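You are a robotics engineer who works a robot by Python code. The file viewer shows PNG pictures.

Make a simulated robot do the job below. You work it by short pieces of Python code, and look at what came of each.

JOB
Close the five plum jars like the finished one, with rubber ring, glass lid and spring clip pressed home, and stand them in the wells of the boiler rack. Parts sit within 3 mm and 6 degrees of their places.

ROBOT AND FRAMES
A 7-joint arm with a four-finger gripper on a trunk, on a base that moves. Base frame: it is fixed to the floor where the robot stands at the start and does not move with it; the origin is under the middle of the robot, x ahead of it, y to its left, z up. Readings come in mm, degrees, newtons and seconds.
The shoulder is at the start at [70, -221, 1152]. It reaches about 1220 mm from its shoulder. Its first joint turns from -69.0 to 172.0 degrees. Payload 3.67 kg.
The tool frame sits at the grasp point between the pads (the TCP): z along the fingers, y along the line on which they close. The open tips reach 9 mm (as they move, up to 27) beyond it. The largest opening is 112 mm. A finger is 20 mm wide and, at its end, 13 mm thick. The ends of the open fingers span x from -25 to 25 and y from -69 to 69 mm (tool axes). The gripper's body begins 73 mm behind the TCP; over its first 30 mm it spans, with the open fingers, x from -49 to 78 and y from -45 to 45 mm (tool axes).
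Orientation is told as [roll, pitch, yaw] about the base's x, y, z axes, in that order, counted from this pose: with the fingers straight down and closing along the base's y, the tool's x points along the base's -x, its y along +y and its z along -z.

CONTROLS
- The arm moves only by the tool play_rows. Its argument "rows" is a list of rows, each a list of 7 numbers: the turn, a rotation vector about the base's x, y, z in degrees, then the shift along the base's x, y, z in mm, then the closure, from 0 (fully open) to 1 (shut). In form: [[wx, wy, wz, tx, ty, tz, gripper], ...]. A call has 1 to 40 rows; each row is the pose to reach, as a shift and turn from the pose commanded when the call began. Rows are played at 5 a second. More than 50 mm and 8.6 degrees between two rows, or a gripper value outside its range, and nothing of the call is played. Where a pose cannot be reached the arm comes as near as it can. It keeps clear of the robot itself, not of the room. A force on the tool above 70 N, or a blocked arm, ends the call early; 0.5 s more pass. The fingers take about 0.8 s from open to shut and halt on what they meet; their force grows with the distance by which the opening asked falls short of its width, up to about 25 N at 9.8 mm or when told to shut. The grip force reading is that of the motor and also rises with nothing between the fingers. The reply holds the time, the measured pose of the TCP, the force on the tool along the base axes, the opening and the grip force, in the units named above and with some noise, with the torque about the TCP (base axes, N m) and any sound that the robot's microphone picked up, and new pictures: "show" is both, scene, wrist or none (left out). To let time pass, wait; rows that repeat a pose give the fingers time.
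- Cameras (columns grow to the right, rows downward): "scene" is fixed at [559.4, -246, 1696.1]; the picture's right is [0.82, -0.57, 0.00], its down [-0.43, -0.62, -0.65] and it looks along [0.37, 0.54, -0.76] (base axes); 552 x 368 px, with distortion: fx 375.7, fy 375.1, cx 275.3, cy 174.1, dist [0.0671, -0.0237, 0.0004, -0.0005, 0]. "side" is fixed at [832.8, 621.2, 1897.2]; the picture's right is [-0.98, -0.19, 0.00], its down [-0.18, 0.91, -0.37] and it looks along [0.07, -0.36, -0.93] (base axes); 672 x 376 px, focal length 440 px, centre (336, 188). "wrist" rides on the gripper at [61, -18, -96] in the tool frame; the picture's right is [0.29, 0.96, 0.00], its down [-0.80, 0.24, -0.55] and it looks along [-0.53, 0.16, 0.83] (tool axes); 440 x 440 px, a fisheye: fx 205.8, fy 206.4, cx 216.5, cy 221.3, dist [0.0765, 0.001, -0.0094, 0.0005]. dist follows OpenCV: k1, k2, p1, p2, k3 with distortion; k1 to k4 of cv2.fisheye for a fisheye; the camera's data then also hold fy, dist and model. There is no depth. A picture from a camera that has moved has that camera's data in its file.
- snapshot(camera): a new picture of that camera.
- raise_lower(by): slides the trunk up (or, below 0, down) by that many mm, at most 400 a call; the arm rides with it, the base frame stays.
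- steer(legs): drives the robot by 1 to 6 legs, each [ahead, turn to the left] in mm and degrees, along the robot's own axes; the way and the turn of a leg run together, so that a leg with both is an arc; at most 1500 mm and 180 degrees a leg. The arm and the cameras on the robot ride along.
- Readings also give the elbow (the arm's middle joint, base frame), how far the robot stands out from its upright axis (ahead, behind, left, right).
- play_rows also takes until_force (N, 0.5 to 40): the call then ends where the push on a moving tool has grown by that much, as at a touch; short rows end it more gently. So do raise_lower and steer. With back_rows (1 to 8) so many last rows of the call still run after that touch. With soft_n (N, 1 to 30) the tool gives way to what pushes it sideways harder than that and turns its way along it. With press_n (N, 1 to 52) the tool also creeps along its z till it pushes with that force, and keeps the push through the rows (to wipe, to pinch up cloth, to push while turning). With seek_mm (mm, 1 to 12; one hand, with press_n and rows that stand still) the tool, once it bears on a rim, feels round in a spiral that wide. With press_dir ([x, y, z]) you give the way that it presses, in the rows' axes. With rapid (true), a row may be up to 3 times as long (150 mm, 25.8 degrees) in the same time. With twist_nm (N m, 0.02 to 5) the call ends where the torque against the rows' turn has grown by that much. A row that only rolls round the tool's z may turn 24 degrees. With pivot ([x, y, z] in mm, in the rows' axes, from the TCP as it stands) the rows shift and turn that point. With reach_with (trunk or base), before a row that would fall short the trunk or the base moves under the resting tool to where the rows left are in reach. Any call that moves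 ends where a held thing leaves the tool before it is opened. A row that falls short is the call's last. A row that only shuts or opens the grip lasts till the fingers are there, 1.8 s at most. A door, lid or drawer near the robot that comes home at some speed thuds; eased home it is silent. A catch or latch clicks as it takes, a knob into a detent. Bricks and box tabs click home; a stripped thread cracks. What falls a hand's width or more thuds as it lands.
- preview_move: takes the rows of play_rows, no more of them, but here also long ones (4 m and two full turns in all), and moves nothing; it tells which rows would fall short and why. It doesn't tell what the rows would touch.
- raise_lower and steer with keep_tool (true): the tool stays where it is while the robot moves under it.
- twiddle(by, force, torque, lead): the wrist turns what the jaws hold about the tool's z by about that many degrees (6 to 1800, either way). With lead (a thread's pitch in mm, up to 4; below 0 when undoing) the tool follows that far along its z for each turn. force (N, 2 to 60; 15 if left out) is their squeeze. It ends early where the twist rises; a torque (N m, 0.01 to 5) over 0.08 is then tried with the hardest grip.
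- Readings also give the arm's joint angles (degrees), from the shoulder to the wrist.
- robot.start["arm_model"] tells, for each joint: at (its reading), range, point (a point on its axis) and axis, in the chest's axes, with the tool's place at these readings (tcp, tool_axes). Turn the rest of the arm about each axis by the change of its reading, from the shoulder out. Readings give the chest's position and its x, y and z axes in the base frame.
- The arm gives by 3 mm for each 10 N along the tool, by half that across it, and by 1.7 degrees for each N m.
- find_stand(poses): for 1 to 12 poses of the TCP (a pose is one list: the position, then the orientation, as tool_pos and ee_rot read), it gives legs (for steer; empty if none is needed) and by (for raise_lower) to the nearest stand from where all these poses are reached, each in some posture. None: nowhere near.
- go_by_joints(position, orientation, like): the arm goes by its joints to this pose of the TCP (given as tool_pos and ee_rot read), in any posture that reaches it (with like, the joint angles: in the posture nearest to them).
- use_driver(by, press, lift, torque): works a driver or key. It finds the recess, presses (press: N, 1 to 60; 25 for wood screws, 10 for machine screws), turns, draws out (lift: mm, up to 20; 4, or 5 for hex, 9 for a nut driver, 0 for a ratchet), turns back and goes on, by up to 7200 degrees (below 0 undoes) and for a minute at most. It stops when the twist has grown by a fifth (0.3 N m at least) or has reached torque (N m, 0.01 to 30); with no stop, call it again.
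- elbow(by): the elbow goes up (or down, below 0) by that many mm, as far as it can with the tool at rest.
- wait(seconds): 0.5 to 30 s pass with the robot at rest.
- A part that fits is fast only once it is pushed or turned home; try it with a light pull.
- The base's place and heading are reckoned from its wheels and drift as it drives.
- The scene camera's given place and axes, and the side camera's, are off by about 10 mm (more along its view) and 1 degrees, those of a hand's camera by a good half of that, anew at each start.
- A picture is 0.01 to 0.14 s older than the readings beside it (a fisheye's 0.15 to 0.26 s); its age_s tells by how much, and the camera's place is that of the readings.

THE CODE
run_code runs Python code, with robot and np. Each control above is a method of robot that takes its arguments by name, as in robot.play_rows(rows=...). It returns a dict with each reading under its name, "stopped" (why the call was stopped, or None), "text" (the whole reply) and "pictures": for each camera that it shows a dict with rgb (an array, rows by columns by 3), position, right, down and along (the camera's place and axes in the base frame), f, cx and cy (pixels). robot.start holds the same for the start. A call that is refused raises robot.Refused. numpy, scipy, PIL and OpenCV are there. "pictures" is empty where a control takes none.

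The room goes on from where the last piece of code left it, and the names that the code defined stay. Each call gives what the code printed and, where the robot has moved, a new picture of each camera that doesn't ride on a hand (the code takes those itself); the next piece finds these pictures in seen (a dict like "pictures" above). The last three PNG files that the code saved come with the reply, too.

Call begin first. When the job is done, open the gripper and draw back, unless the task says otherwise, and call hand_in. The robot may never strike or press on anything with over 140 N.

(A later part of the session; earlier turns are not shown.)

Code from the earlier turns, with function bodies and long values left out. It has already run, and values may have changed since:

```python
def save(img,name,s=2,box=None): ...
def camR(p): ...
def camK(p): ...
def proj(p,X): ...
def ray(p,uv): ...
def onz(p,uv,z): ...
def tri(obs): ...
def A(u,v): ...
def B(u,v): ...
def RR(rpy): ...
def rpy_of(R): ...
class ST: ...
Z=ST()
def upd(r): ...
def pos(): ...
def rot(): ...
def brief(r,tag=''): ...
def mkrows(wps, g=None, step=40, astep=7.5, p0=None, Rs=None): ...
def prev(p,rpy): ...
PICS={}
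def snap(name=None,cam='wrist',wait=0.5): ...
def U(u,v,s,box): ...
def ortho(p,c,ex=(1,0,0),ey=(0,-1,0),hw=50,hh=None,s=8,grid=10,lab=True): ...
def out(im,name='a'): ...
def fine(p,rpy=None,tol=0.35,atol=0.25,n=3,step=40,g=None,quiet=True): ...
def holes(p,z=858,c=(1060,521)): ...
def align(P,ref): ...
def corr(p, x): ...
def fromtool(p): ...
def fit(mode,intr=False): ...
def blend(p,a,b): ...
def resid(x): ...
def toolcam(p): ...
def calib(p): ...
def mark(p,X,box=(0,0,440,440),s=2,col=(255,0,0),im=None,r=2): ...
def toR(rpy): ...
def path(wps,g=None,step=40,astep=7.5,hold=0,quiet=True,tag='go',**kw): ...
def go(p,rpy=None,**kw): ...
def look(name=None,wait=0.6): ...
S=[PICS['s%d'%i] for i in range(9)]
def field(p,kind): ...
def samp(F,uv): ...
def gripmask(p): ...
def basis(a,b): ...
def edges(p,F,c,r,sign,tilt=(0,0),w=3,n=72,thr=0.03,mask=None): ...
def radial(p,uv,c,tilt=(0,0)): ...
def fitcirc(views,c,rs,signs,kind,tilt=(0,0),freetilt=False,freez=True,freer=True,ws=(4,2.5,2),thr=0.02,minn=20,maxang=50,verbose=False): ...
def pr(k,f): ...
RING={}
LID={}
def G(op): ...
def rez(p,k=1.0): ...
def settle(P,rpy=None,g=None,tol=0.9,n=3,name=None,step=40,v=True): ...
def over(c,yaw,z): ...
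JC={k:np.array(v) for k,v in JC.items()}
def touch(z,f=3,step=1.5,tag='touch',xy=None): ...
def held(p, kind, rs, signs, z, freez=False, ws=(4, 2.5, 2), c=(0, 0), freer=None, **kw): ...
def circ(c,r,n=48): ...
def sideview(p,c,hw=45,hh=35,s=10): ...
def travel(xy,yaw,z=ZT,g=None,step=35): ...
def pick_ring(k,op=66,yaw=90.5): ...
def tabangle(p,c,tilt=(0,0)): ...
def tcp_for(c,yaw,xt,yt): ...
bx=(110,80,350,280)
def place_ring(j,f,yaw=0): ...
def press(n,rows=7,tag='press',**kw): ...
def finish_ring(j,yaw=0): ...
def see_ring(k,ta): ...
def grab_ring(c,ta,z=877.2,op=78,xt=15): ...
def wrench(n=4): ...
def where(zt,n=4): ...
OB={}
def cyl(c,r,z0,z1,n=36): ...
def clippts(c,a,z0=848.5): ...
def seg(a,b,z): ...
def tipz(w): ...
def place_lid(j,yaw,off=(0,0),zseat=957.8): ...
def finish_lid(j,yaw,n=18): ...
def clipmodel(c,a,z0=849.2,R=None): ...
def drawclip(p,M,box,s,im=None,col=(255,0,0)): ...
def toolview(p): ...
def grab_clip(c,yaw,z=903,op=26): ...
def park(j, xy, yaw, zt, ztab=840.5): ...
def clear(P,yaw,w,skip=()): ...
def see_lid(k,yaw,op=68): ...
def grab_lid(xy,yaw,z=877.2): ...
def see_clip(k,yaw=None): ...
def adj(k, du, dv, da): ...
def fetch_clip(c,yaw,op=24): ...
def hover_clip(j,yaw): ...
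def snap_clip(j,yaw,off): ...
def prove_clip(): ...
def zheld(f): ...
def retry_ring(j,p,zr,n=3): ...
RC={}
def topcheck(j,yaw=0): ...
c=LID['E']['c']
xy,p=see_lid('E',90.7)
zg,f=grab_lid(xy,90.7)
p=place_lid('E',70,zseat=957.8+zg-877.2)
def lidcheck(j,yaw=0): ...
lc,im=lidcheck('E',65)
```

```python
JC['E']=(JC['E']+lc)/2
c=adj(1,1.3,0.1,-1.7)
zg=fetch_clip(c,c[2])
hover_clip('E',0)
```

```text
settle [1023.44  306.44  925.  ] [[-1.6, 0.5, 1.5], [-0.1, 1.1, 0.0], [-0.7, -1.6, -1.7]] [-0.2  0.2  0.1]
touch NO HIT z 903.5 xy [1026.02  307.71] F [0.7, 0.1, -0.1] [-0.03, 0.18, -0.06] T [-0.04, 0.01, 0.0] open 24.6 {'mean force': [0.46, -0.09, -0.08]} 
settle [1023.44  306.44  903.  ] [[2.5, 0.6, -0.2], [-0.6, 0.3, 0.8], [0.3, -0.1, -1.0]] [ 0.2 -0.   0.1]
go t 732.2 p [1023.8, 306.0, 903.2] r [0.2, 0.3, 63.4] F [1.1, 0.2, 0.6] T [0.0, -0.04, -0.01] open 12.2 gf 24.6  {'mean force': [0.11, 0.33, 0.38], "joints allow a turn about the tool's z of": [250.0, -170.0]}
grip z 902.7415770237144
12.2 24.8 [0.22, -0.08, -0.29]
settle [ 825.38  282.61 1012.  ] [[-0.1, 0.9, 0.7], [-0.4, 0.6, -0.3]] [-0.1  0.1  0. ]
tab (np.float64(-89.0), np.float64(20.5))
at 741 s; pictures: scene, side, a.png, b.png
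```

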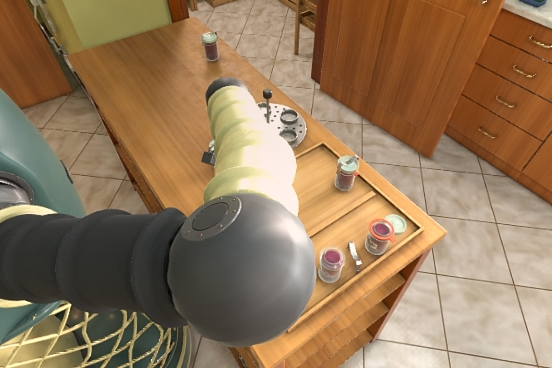

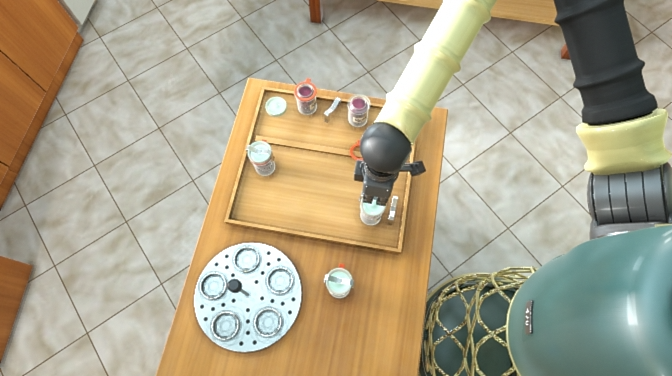

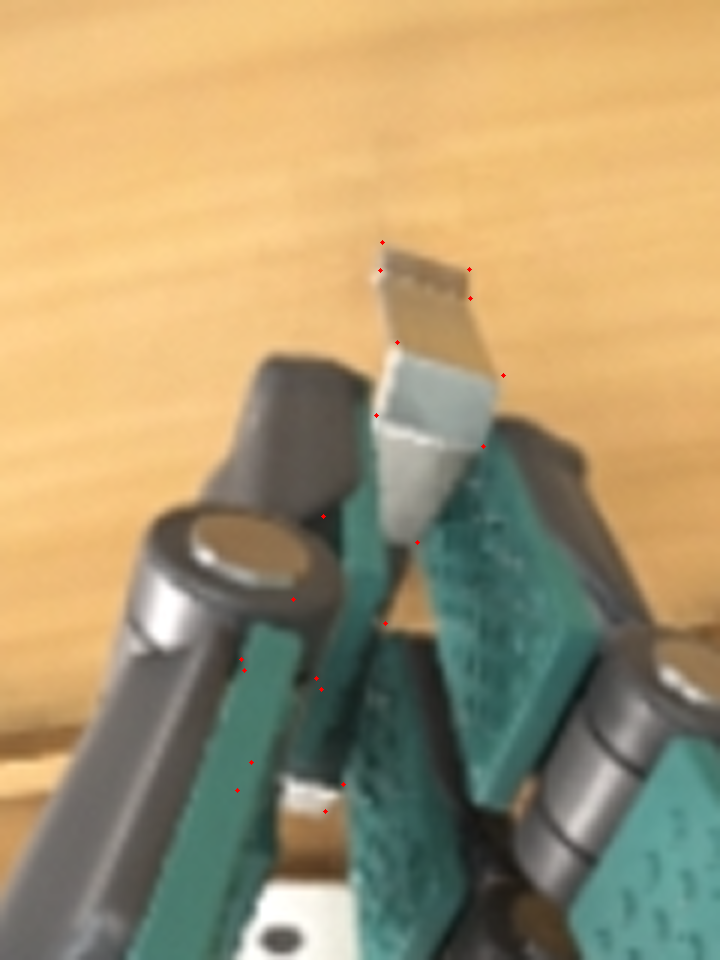

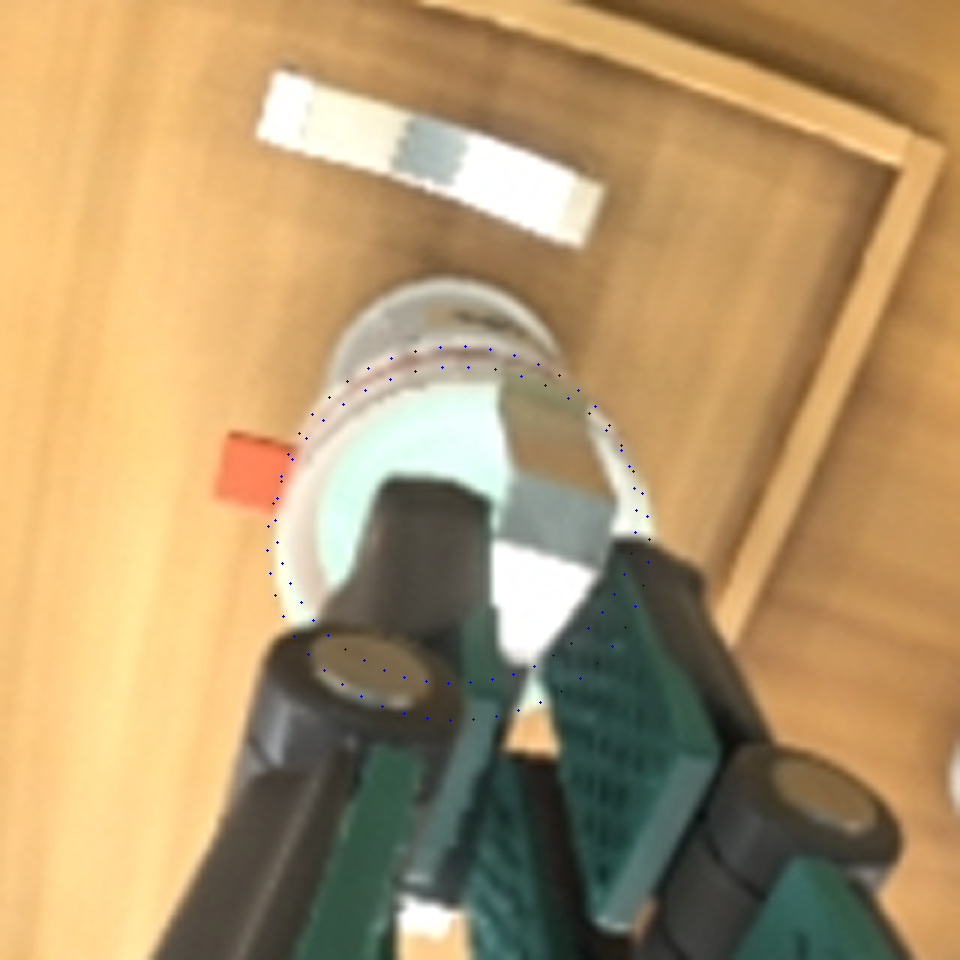

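```python
p=snap_clip('E',0.5,[-0.3,0.3])
if p['hit'] and p['z']<972:
    z0=prove_clip()
    p=park('E',[990,280],0,969.4,ztab=849.2)
    OB.pop('clip1'); OB['jarE']=np.vstack([cyl([990,280],26.5,849,918),cyl([990,280],35,918,954)])
```

```text
settle [ 825.08  282.91 1001.  ] [[1.0, 1.2, -0.0], [0.1, -1.8, -0.0], [-0.3, 0.2, -1.7], [-0.6, -0.3, 0.3]] [-0.1  0.1  0.1]
touch hit z 969.3 xy [824.05 282.14] F [2.2, -0.7, 1.0] [1.42, -0.26, 0.64] T [-0.06, -0.1, 0.04] open 12.2 {'heard': 'snap'} stopped in row 37: the force on the tool changed by as much 
press t 756.2 p [823.6, 283.4, 969.7] r [-0.2, -0.1, 0.4] F [3.6, -1.6, 13.9] T [-0.09, -0.01, 0.01] open 12.2 gf 25.3  {'mean force': [2.77, -1.68, 12.3], "joints allow a turn about the tool's z of": [200.0, -240.0]}
go t 759.6 p [825.3, 283.7, 975.5] r [-0.1, 0.0, 0.5] F [0.1, 0.8, -2.6] T [-0.02, -0.01, -0.01] open 12.2 gf 25.0  {'mean force': [-0.25, -0.43, -2.82], "joints allow a turn about the tool's z of": [200.0, -240.0]}
hanging [-0.2  -0.18 -2.97] [-0.02 -0.01  0.  ]
touch hit z 969.3 xy [990.19 279.66] F [0.5, -0.4, -1.3] [0.29, -0.12, -1.68] T [0.0, -0.03, 0.0] open 12.2 {} stopped in row 14: the force on the tool changed by as much
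at 774 s; pictures: scene, side, a.png
```

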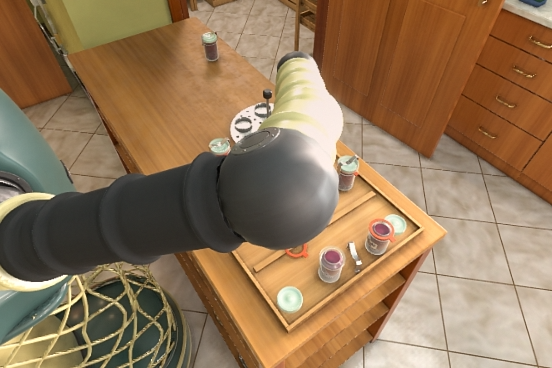

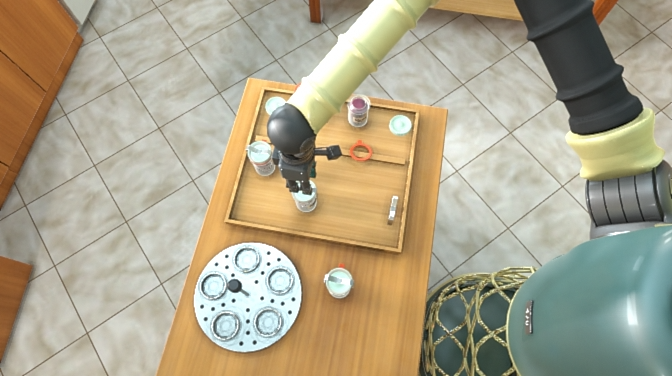

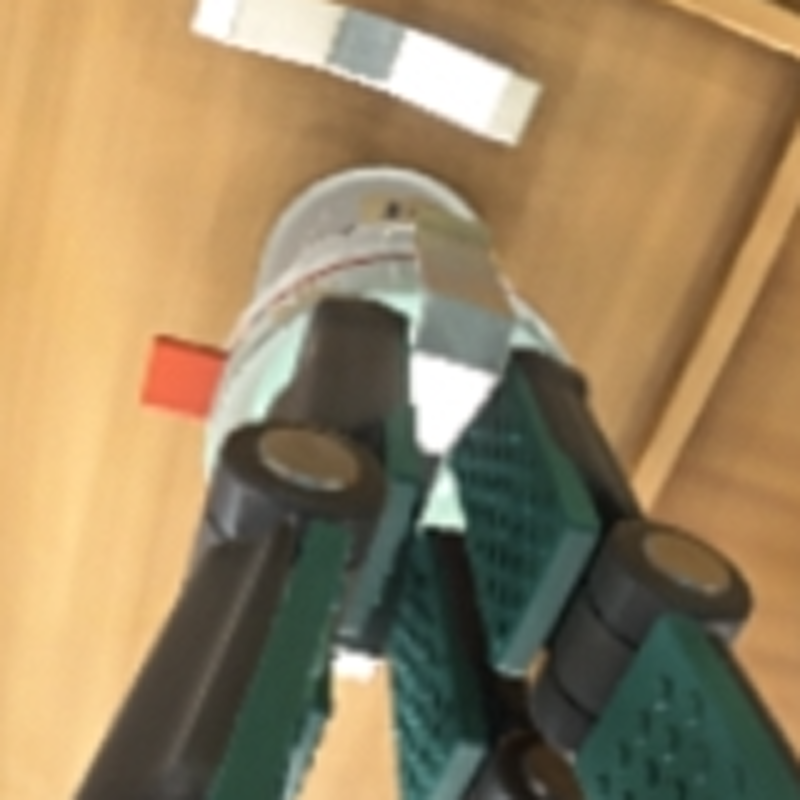

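```python
go([990,280,1020],g=G(60))
ims=[]
for c in (RING[2]['c'],LID['A']['c'],LID['B']['c']):
    P=over(c,0,1000); go(P,[0,0,0],hold=1); p=look(); rez(p); ims.append(ortho(p,[c[0],c[1],857.5],hw=60,s=5)); PICS['top%d'%len(ims)]=p
out(np.hstack(ims),'a')
pr('ring2',fitcirc([PICS['top1'],PICS['top2']]+S,RING[2]['c'],[21.5,29.5],[1,-1],'red',tilt=RING[2]['tilt'],freetilt=True))
out(topcheck('B'),'b')
```

```text
ring2 {'c': array([879.98, 118.7 , 859.99]), 'tilt': array([13.75,  0.18]), 'r': array([20.52, 29.92]), 'nv': 9, 'n': 1123, 'res': 0.56}
B jar [1049.95    6.75] 0.07 ring [1048.77    7.59] 0.16
B jar [1048.92    7.78] 0.07 ring [1047.81    8.54] 0.18
ring offset [-1.14  0.8 ]
at 786 s; pictures: scene, side, a.png, b.png
```

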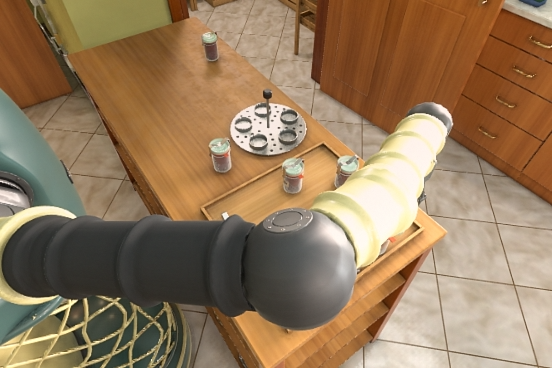

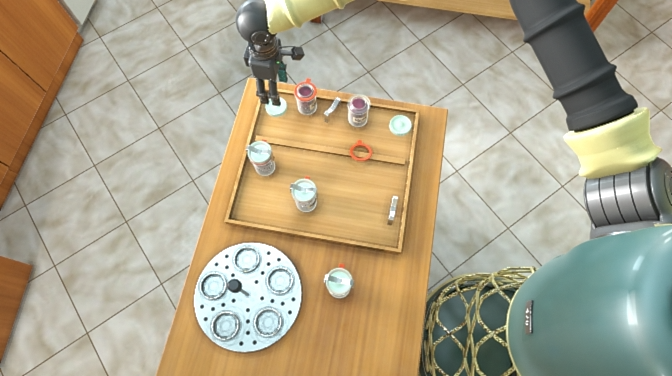

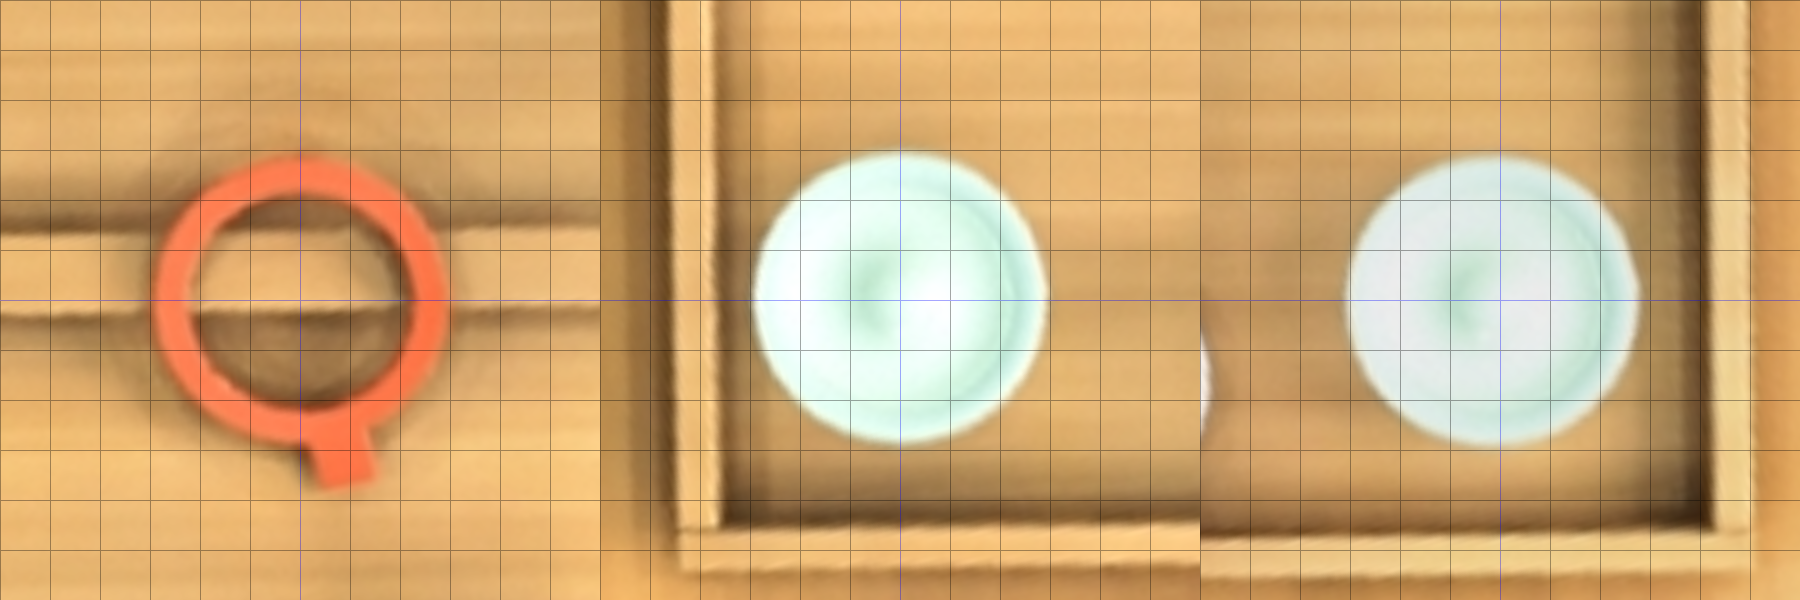

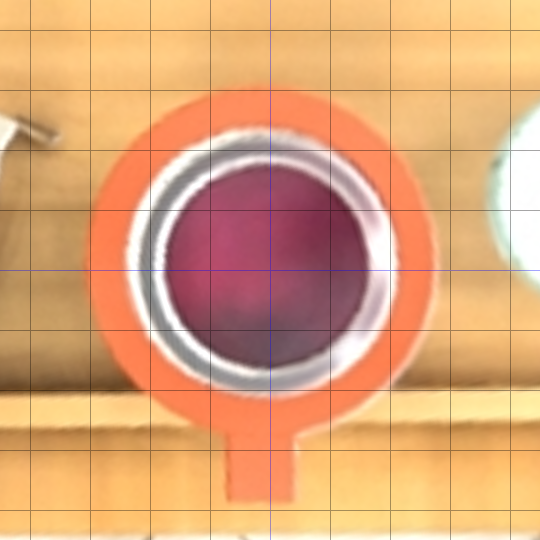

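```python
travel([853.5,129],0.7,z=1000,g=G(90)); rez(look())
p=settle([853.5,129,890],[0,0,0.7],n=2,step=25)
p=touch(862,3,step=1.5); print('floor',p['z']-tipz(90))
assert p['hit'] and p['z']<869.5
go(Z.cp+[0,0,1.5],hold=1)
r=go(Z.cp+[0,11.5,0],step=1,hold=2,until_force=4,quiet=False)
p=look(); save(p,'a',3,(90,40,350,280))
go(Z.cp+[0,-6,0],step=2,hold=1); go(Z.cp+[0,0,45],step=10,hold=1)
p=look(); rez(p)
f=fitcirc([p],[880,124.5,859.5],[21.5,29.5],[1,-1],'red',freez=False,freetilt=True); pr('ring2',f); print(tabangle(p,f['c']))
save(p,'b',3,(90,40,350,280))
```

```text
settle [853.5 129.  890. ] [[-1.5, -0.0, 1.8], [-0.1, 1.1, -1.2]] [-0.2 -0.3 -0.2]
touch hit z 867.0 xy [854.39 128.19] F [-0.3, 0.6, 2.4] [0.3, -0.59, 1.78] T [0.07, 0.02, 0.0] open 89.6 {} stopped in row 19: the force on the tool changed by as much 
floor 849.4931772589085
go t 802.1 p [855.2, 140.1, 868.2] r [-0.2, -0.3, 0.5] F [-0.1, -0.2, 0.1] T [-0.01, 0.0, -0.03] open 89.6 gf 0.0  {'mean force': [0.01, -0.04, 0.09], "joints allow a turn about the tool's z of": [110.0, -220.0]}
ring2 {'c': array([881.2 , 122.99, 859.5 ]), 'tilt': array([-0.24, -0.47]), 'r': array([21.48, 29.98]), 'nv': 1, 'n': 140, 'res': 0.18}
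(np.float64(-77.25), np.float64(20.0))
at 806 s; pictures: scene, side, a.png, b.png
```

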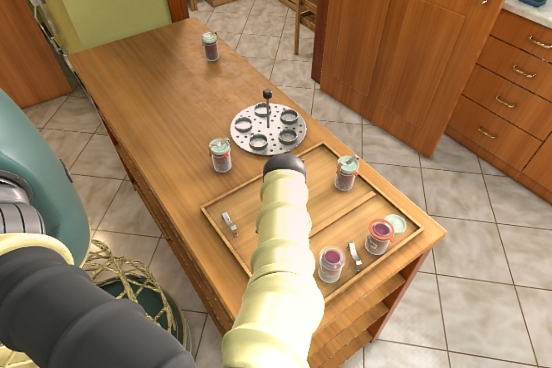

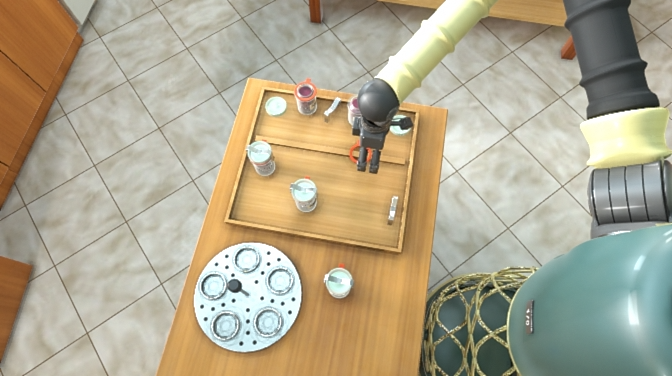

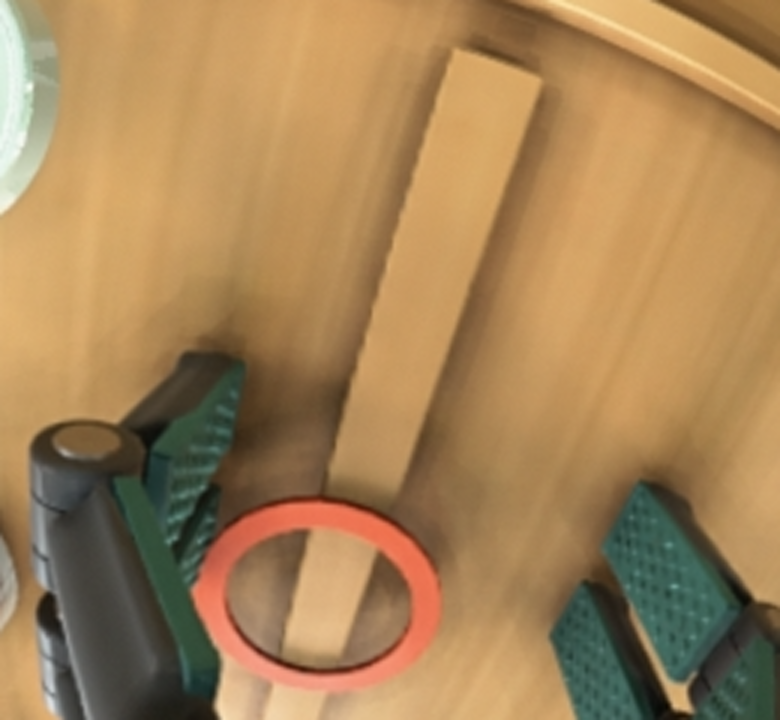

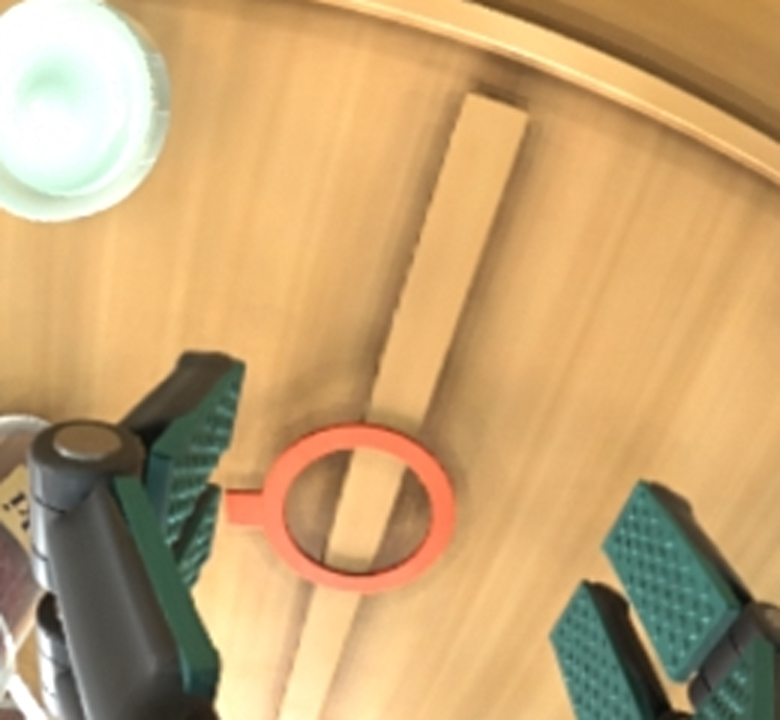

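```python
RING[2]['c']=f['c'].copy(); RING[2]['tilt']=np.zeros(2)
print(clear(np.r_[tcp_for(f['c'],13,15,5.5),877.5],13,78,['ring2']))
c,ta=see_ring(2,-77)
p,f=grab_ring(c,ta,z=877.8)
zr=zheld(f); print('ring depth',zr)
f,t=held(p,'red',[22,29.4],[1,-1],zr,c=f['c'][:2]); pr('held',f)
p=place_ring('A',f)
```

```text
(13.0, 'jarA')
settle [897.06 121.01 925.  ] [[-0.2, 1.4, -0.8]] [-0.1 -0.2 -0.3]
ring {'c': array([879.71, 123.26, 859.5 ]), 'tilt': array([0., 0.]), 'r': array([21.44, 29.55]), 'nv': 1, 'n': 140, 'res': 0.23}
-76.75 20.0
settle [896.32 121.21 895.  ] [[-0.8, 1.0, 0.0], [0.7, -0.5, 0.2]] [-0.1 -0.  -0. ]
touch NO HIT z 878.9 xy [897.01 120.96] F [-0.5, 0.7, -0.4] [-0.05, -0.36, 0.0] T [-0.01, -0.01, 0.02] open 77.6 {'mean force': [0.18, -0.01, 0.01]} 
settle [896.32 121.21 877.8 ] [[0.7, -0.3, 1.1], [0.8, 0.8, 1.0]] [-0. -0.  0.]
rel {'c': array([-16.12,   4.61, -18.  ]), 'tilt': array([0., 0.]), 'r': array([21.45, 29.4 ]), 'nv': 1, 'n': 141, 'res': 0.22}
go t 819.1 p [896.1, 122.2, 877.7] r [0.1, 0.0, 13.3] F [0.2, -0.4, 0.5] T [0.0, 0.02, 0.02] open 69.1 gf 12.4  {'mean force': [-0.05, -0.1, 0.26], "joints allow a turn about the tool's z of": [250.0, -210.0]}
held {'c': array([-15.64,   5.27, -18.  ]), 'tilt': array([0., 0.]), 'r': array([22.01, 29.19]), 'nv': 1, 'n': 132, 'res': 0.18}
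open 69.1 12.2
held tilt {'c': array([-15.67,   5.18, -18.  ]), 'tilt': array([ 1.32, -0.83]), 'r': array([21.86, 29.04]), 'nv': 1, 'n': 132, 'res': 0.19}
ring depth 18.67988551601146
held {'c': array([-15.35,   5.46, -18.68]), 'tilt': array([0., 0.]), 'r': array([22.13, 29.35]), 'nv': 1, 'n': 132, 'res': 0.18}
settle [922.05  12.14 958.  ] [[-0.7, -0.4, -0.8], [0.9, -2.1, 0.4], [-0.6, 2.2, -0.6], [1.4, 0.8, -1.4]] [-0.5 -0.   0.1]
disc {'c': array([907.21,  17.85, 928.  ]), 'tilt': array([0., 0.]), 'r': array([15.88]), 'nv': 1, 'n': 72, 'res': 0.4}
touch hit z 949.9 xy [922.37  11.44] F [0.9, 0.1, 0.5] [-0.08, 0.63, 0.71] T [0.01, 0.01, -0.01] open 69.1 {} stopped in row 9: the force on the tool changed by as much a
disc {'c': array([905.81,  17.05, 928.  ]), 'tilt': array([0., 0.]), 'r': array([15.92]), 'nv': 1, 'n': 72, 'res': 0.43}
ring {'c': array([907.19,  16.52, 931.86]), 'tilt': array([0., 0.]), 'r': array([21.78, 29.24]), 'nv': 1, 'n': 132, 'res': 0.24}
at 833 s; pictures: scene, side, a.png
```

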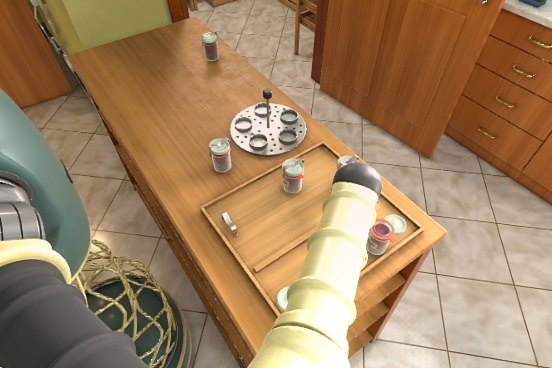

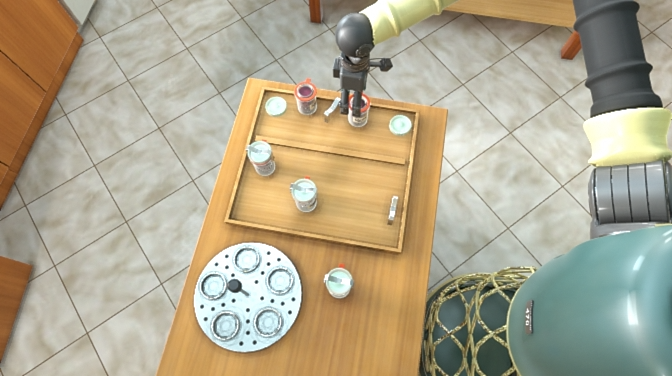

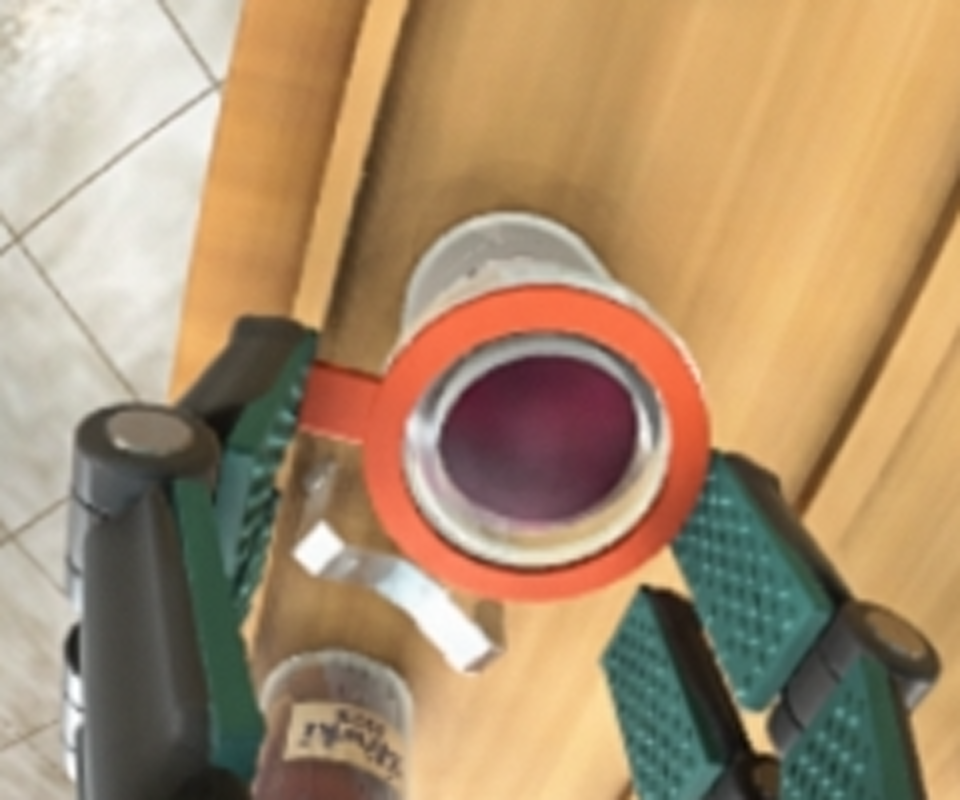

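```python
go(Z.cp+[-0.5,1.0,1.0],hold=2)
p=touch(942,3,step=1)
g=fitcirc([p],[*JC['A'],p['z']-zr],[22,29.4],[1,-1],'red',freez=False,ws=(2.5,2)); pr('ring',g); save(p,'a',3,bx)
if p['z']<950.8:
    out(finish_ring('A'),'b'); out(topcheck('A'),'c')
```

```text
touch hit z 948.2 xy [922.27  12.37] F [0.8, 0.6, 0.1] [0.27, -0.23, 0.88] T [-0.02, -0.02, 0.0] open 69.1 {} stopped in row 6: the force on the tool changed by as much a
ring {'c': array([907.34,  17.72, 929.54]), 'tilt': array([0., 0.]), 'r': array([22.11, 29.37]), 'nv': 1, 'n': 132, 'res': 0.24}
ring on A {'c': array([906.9 ,  17.58, 929.  ]), 'tilt': array([0., 0.]), 'r': array([22.09, 29.3 ]), 'nv': 1, 'n': 140, 'res': 0.24}
tab (np.float64(-90.5), np.float64(21.5))
settle [906.7  17.6 964. ] [[0.5, 1.7, 0.6], [-0.3, 0.7, 0.6]] [ 0.1 -0.1  0.1]
touch hit z 956.3 xy [907.24  16.4 ] F [0.2, 0.4, 1.3] [-0.07, 0.75, 1.64] T [0.0, -0.03, 0.0] open 47.1 {} stopped in row 10: the force on the tool changed by as much 
press t 847.3 p [907.0, 17.1, 955.8] r [0.0, -0.2, 0.1] F [-1.4, -0.5, 12.5] T [-0.06, 0.08, 0.01] open 47.2 gf 0.5  {'mean force': [-0.84, 0.28, 10.37], "joints allow a turn about the tool's z of": [250.0, -200.0]}
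rez (array([ 0.29, -1.65, -1.92]), array([-0.02, -0.13,  0.03]))
A jar [906.71  17.74] 0.07 ring [906.81  18.76] 0.15
A jar [906.04  17.9 ] 0.1 ring [906.2   18.83] 0.14
ring offset [0.13 0.97]
at 853 s; pictures: scene, side, a.png, b.png, c.png
```

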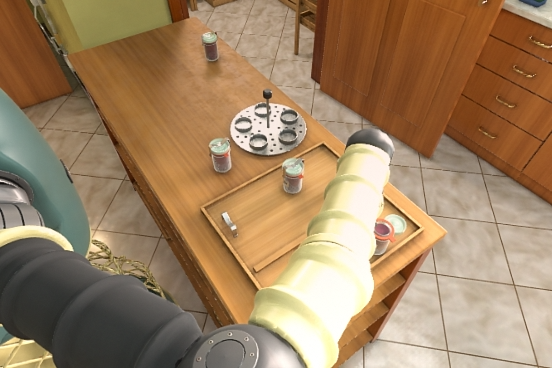

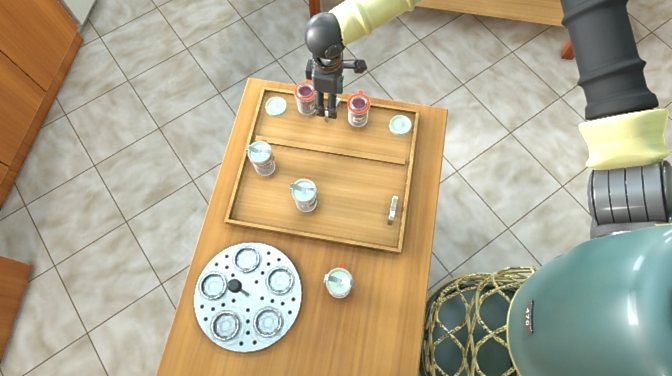

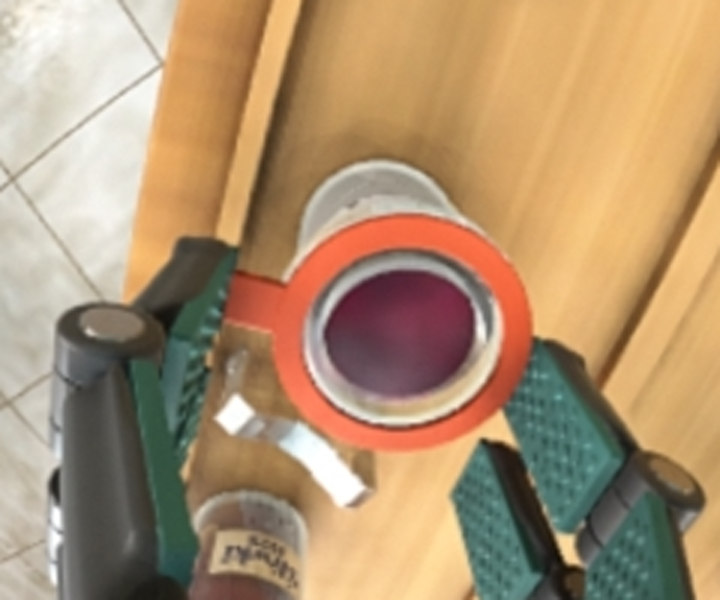

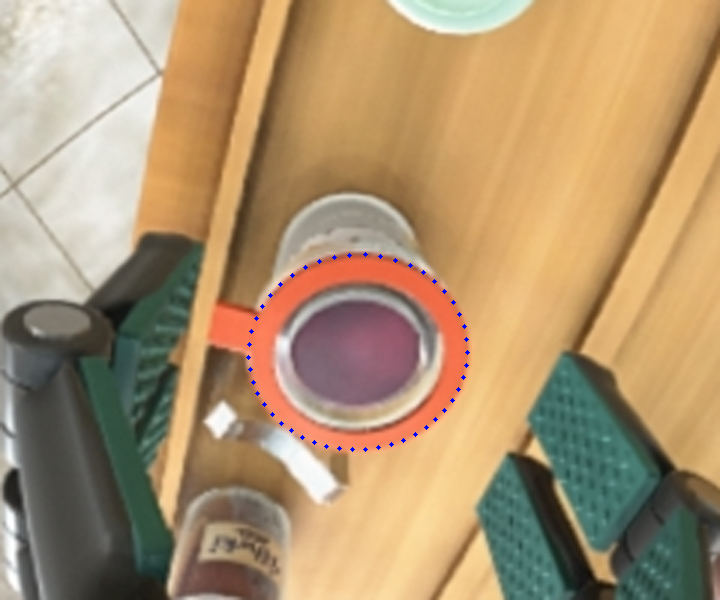

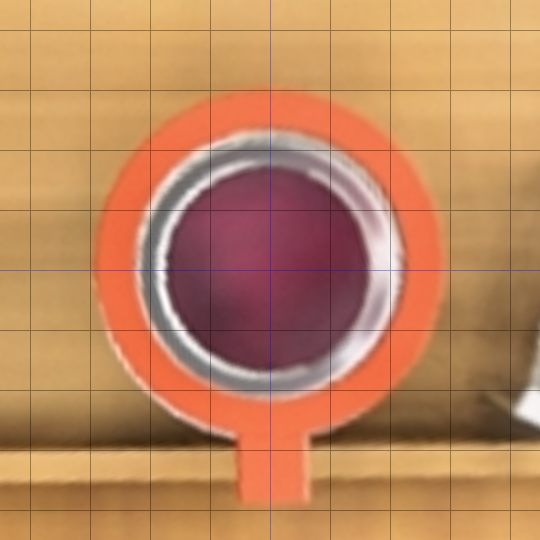

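```python
OB.pop('ring2')
LID['A']['c'][:2]=[790.4,17.6]
xy,p=see_lid('A',0.7,op=65)
zg,f=grab_lid(xy+[0,0.8],0.7,z=877.7)
JC['A']=JC['A']+0.2*RC['A']
p=place_lid('A',50,zseat=957.8+zg-877.2)
go(Z.cp+[0,0,-2],hold=2); where(27)
```

```text
settle [790.4  17.6 905. ] [[0.0, 0.5, 2.0], [1.2, 0.1, -0.5]] [-0.4  0.1 -0. ]
lid {'c': array([791.27,  17.71, 856.5 ]), 'tilt': array([0., 0.]), 'r': array([29.96]), 'nv': 1, 'n': 72, 'res': 0.14}
settle [790.83  18.46 893.  ] [[-1.0, -0.7, -0.6], [1.0, 0.3, -0.3]] [ 0.1 -0.3 -0.1]
touch NO HIT z 879.4 xy [790.78  18.55] F [-0.2, -0.1, -1.1] [-0.41, 0.04, -0.22] T [0.03, -0.03, 0.0] open 65.2 {'mean force': [-0.05, -0.25, 0.03]} 
settle [790.83  18.46 877.7 ] [[0.8, -0.7, 0.2], [-0.9, 1.7, 0.8]] [ 0.2 -0.2 -0. ]
go t 868.3 p [790.5, 21.2, 878.0] r [0.2, -0.3, 0.7] F [0.1, -0.9, 1.4] T [0.02, -0.05, -0.02] open 57.3 gf 15.0  {'mean force': [-0.07, -0.54, 0.98], "joints allow a turn about the tool's z of": [130.0, -210.0]}
grip z 878.413829933613
57.3 15.3 [-0.01, 0.0, -0.51]
held {'c': array([ -0.29,  -0.61, -21.21]), 'tilt': array([0., 0.]), 'r': array([30.94]), 'nv': 1, 'n': 43, 'res': 0.28}
settle [906.4   18.02 967.01] [[-0.4, 0.1, 0.7], [-0.4, 0.8, -0.0], [0.8, -1.8, -0.3], [0.2, -0.3, -0.5]] [-0.2 -0.4  0.3]
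touch hit z 960.4 xy [905.36  18.19] F [0.5, -0.5, 1.6] [-0.05, -0.91, 1.03] T [-0.01, 0.03, 0.0] open 57.3 {} stopped in row 11: the force on the tool changed by as much 
F [-0.3  -1.16  3.7 ] T [ -2.5 105.   17.5] contact rel TCP -26.2 7.8 pos [905.6, 18.7, 960.6]
at 886 s; pictures: scene, side, b.png, a.png
```

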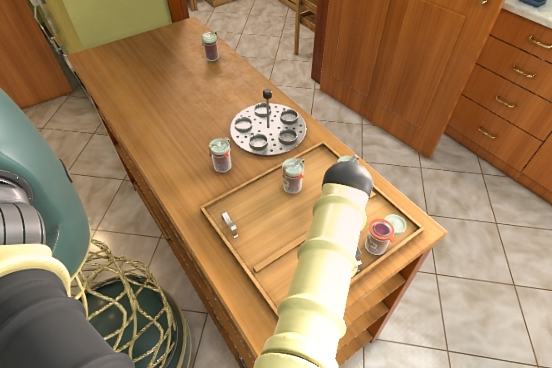

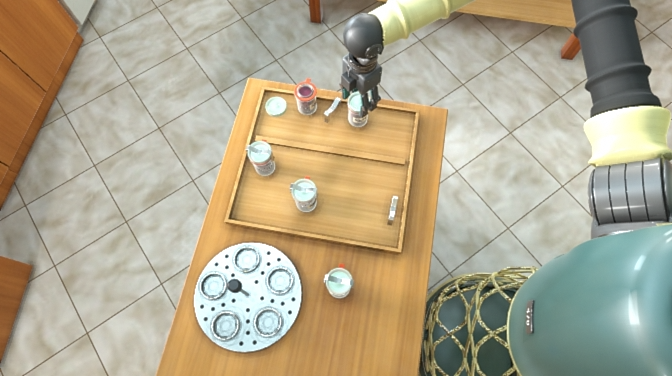

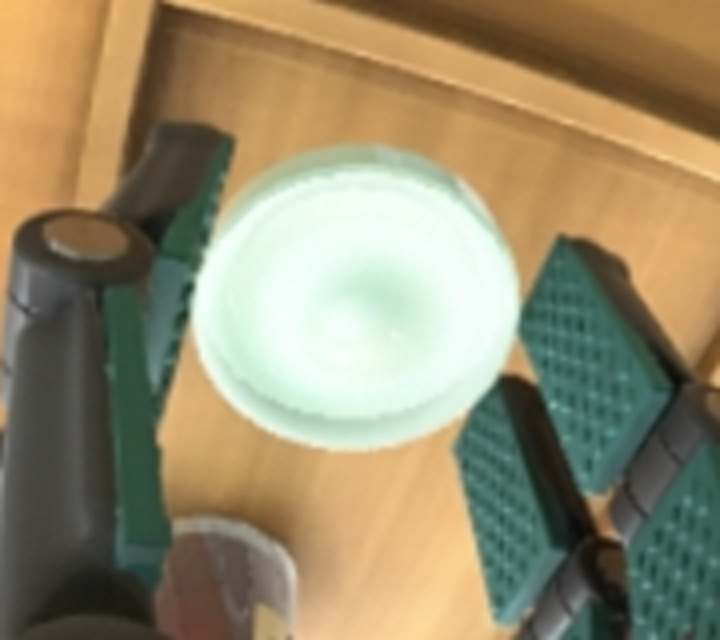

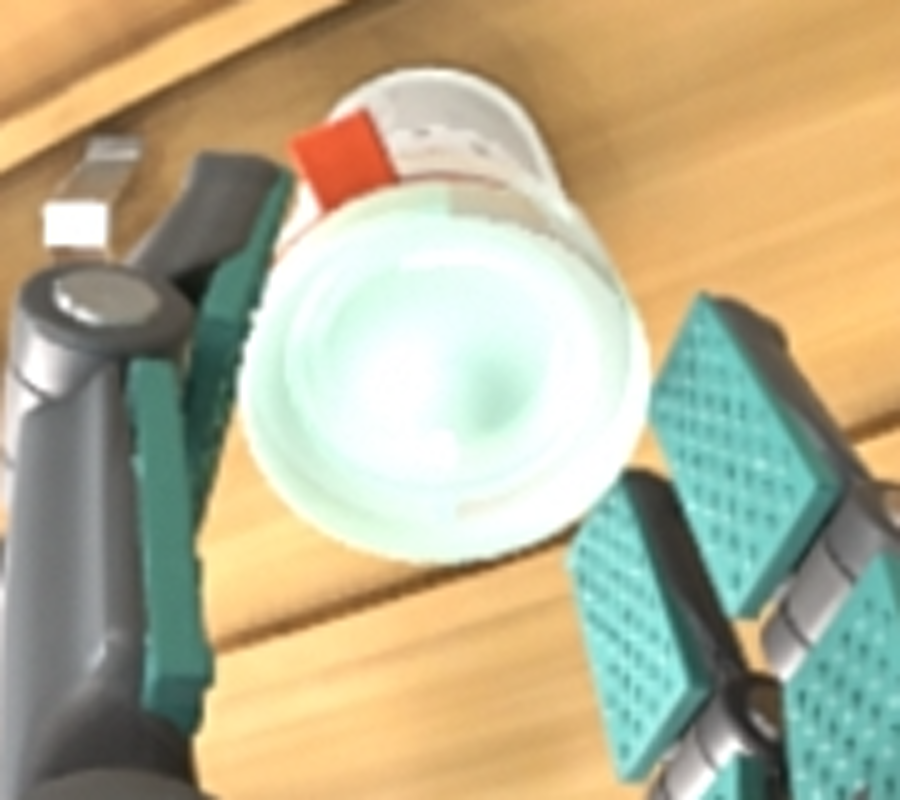

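```python
out(finish_lid('A',50),'a')
OB.pop('lidA'); OB['jarA']=np.vstack([cyl(JC['A'],26.5,849,918),cyl(JC['A'],30,918,943)])
lc,im=lidcheck('A',50); out(im,'c'); print(JC['A'])
out(see_clip(4),'b')
```

```text
settle [906.4   18.02 976.  ] [[-1.3, -0.9, 1.0], [0.0, 0.2, 0.7]] [-0.  -0.3 -0.2]
touch hit z 967.5 xy [908.7  17.5] F [-0.2, -0.7, 0.3] [-0.59, 0.11, 0.75] T [0.03, 0.02, -0.03] open 41.8 {} stopped in row 12: the force on the tool changed by as much 
lid top 941.3501665283417
press t 897.5 p [909.0, 17.7, 966.8] r [-0.2, -0.1, 49.9] F [-0.3, -2.1, 17.0] T [0.12, 0.32, 0.01] open 42.5 gf 2.0  {'mean force': [0.18, -1.63, 16.29], "joints allow a turn about the tool's z of": [180.0, -160.0]}
rez (array([-0.2 ,  0.31, -3.16]), array([ 0.03, -0.18, -0.05]))
lid {'c': array([905.66,  18.09, 940.  ]), 'tilt': array([0., 0.]), 'r': array([29.31]), 'nv': 1, 'n': 72, 'res': 0.05}
lid {'c': array([905.51,  18.17, 940.  ]), 'tilt': array([0., 0.]), 'r': array([29.38]), 'nv': 1, 'n': 72, 'res': 0.06}
[906.4   18.02]
clearance (19.3, 'rim')
settle [749.95 333.   985.  ] [[-0.0, 0.5, 0.0]] [ 0.3 -0.1  0.4]
[ 776.13  263.45 1089.14]
at 909 s; pictures: scene, side, a.png, c.png, b.png
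```

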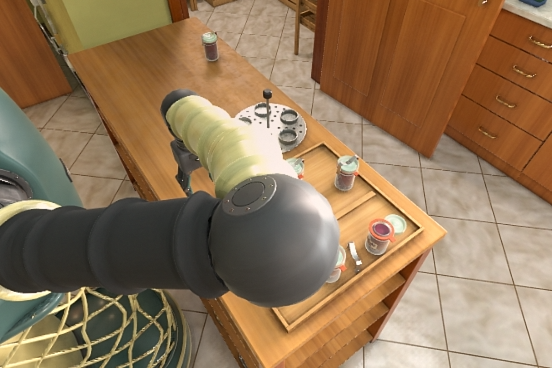

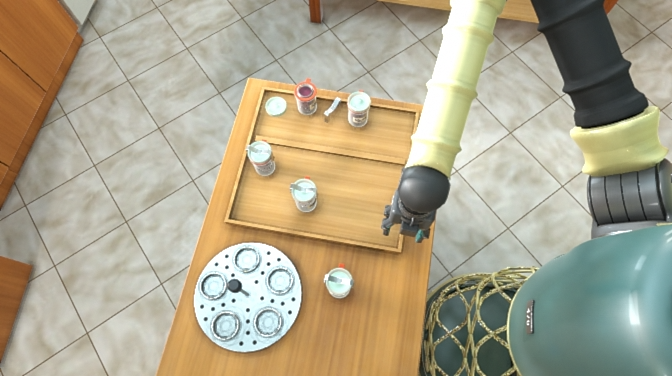

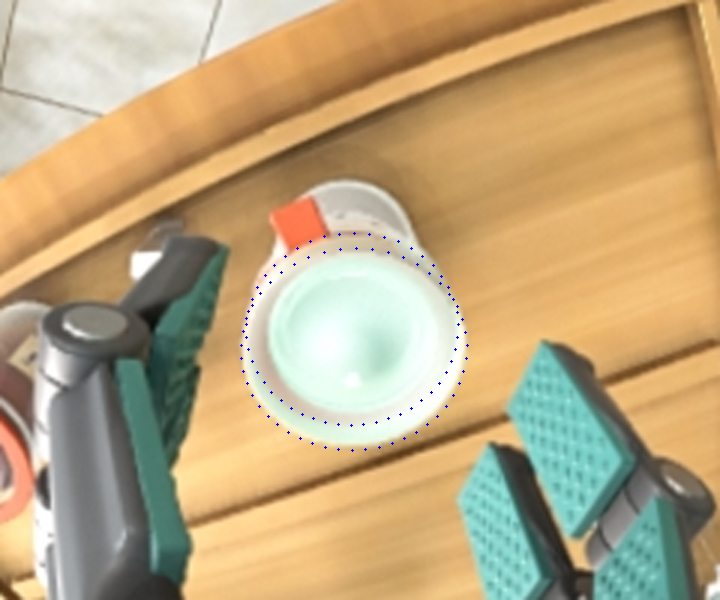

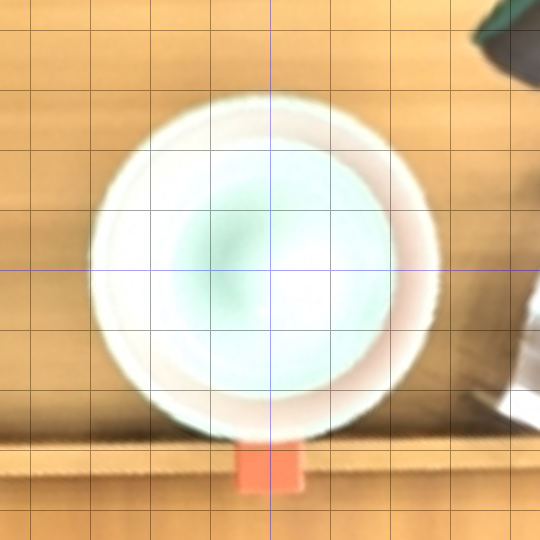

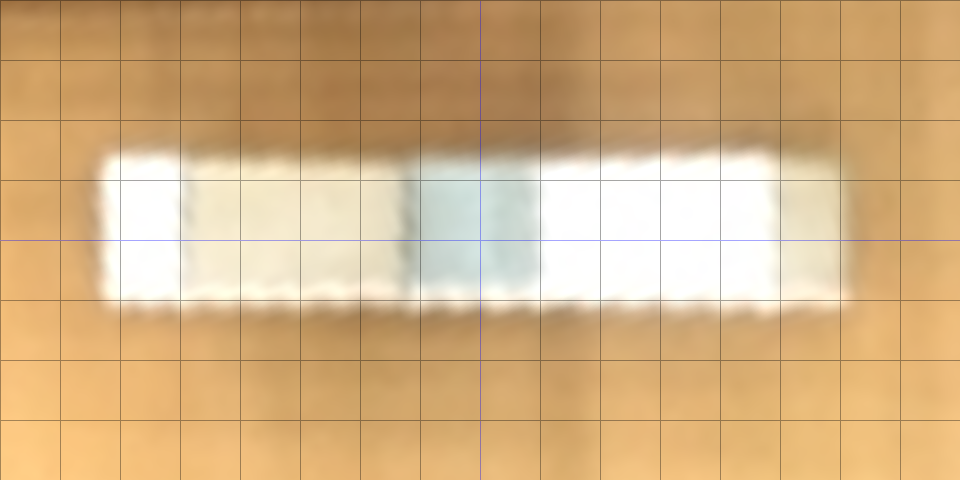

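```python
JC['A']=(JC['A']+lc)/2
c=adj(4,-0.4,-0.5,0)
zg=fetch_clip(c,c[2])
hover_clip('A',0)
```

```text
settle [775.28 263.02 925.  ] [[-0.7, 0.7, -0.6], [-0.6, -0.8, 1.1], [0.4, 0.4, -0.8]] [ 0.2 -0.2 -0.1]
touch NO HIT z 903.9 xy [775.47 264.29] F [0.0, 0.4, -0.1] [0.24, -0.01, -0.54] T [0.01, -0.02, 0.0] open 23.9 {'mean force': [0.1, 0.38, -0.61]} 
settle [775.28 263.02 903.  ] [[1.0, 1.1, -0.2], [-0.6, 0.6, -0.5], [-0.7, 0.2, 0.2]] [-0.2  0.1 -0. ]
go t 923.3 p [774.5, 263.4, 902.7] r [0.1, 0.1, 87.6] F [-1.3, 0.7, 0.9] T [0.0, 0.03, 0.0] open 12.1 gf 24.3  {'mean force': [0.31, 0.09, 0.31], "joints allow a turn about the tool's z of": [180.0, -160.0]}
grip z 903.5479840076613
12.1 25.0 [-0.08, 0.0, 0.01]
settle [ 905.99   18.08 1012.  ] [[1.6, -0.3, 3.5], [-0.1, 1.0, -0.2]] [ 0.2 -0.2 -0.2]
tab (np.float64(-87.5), np.float64(23.5))
at 933 s; pictures: scene, side, a.png, b.png
```

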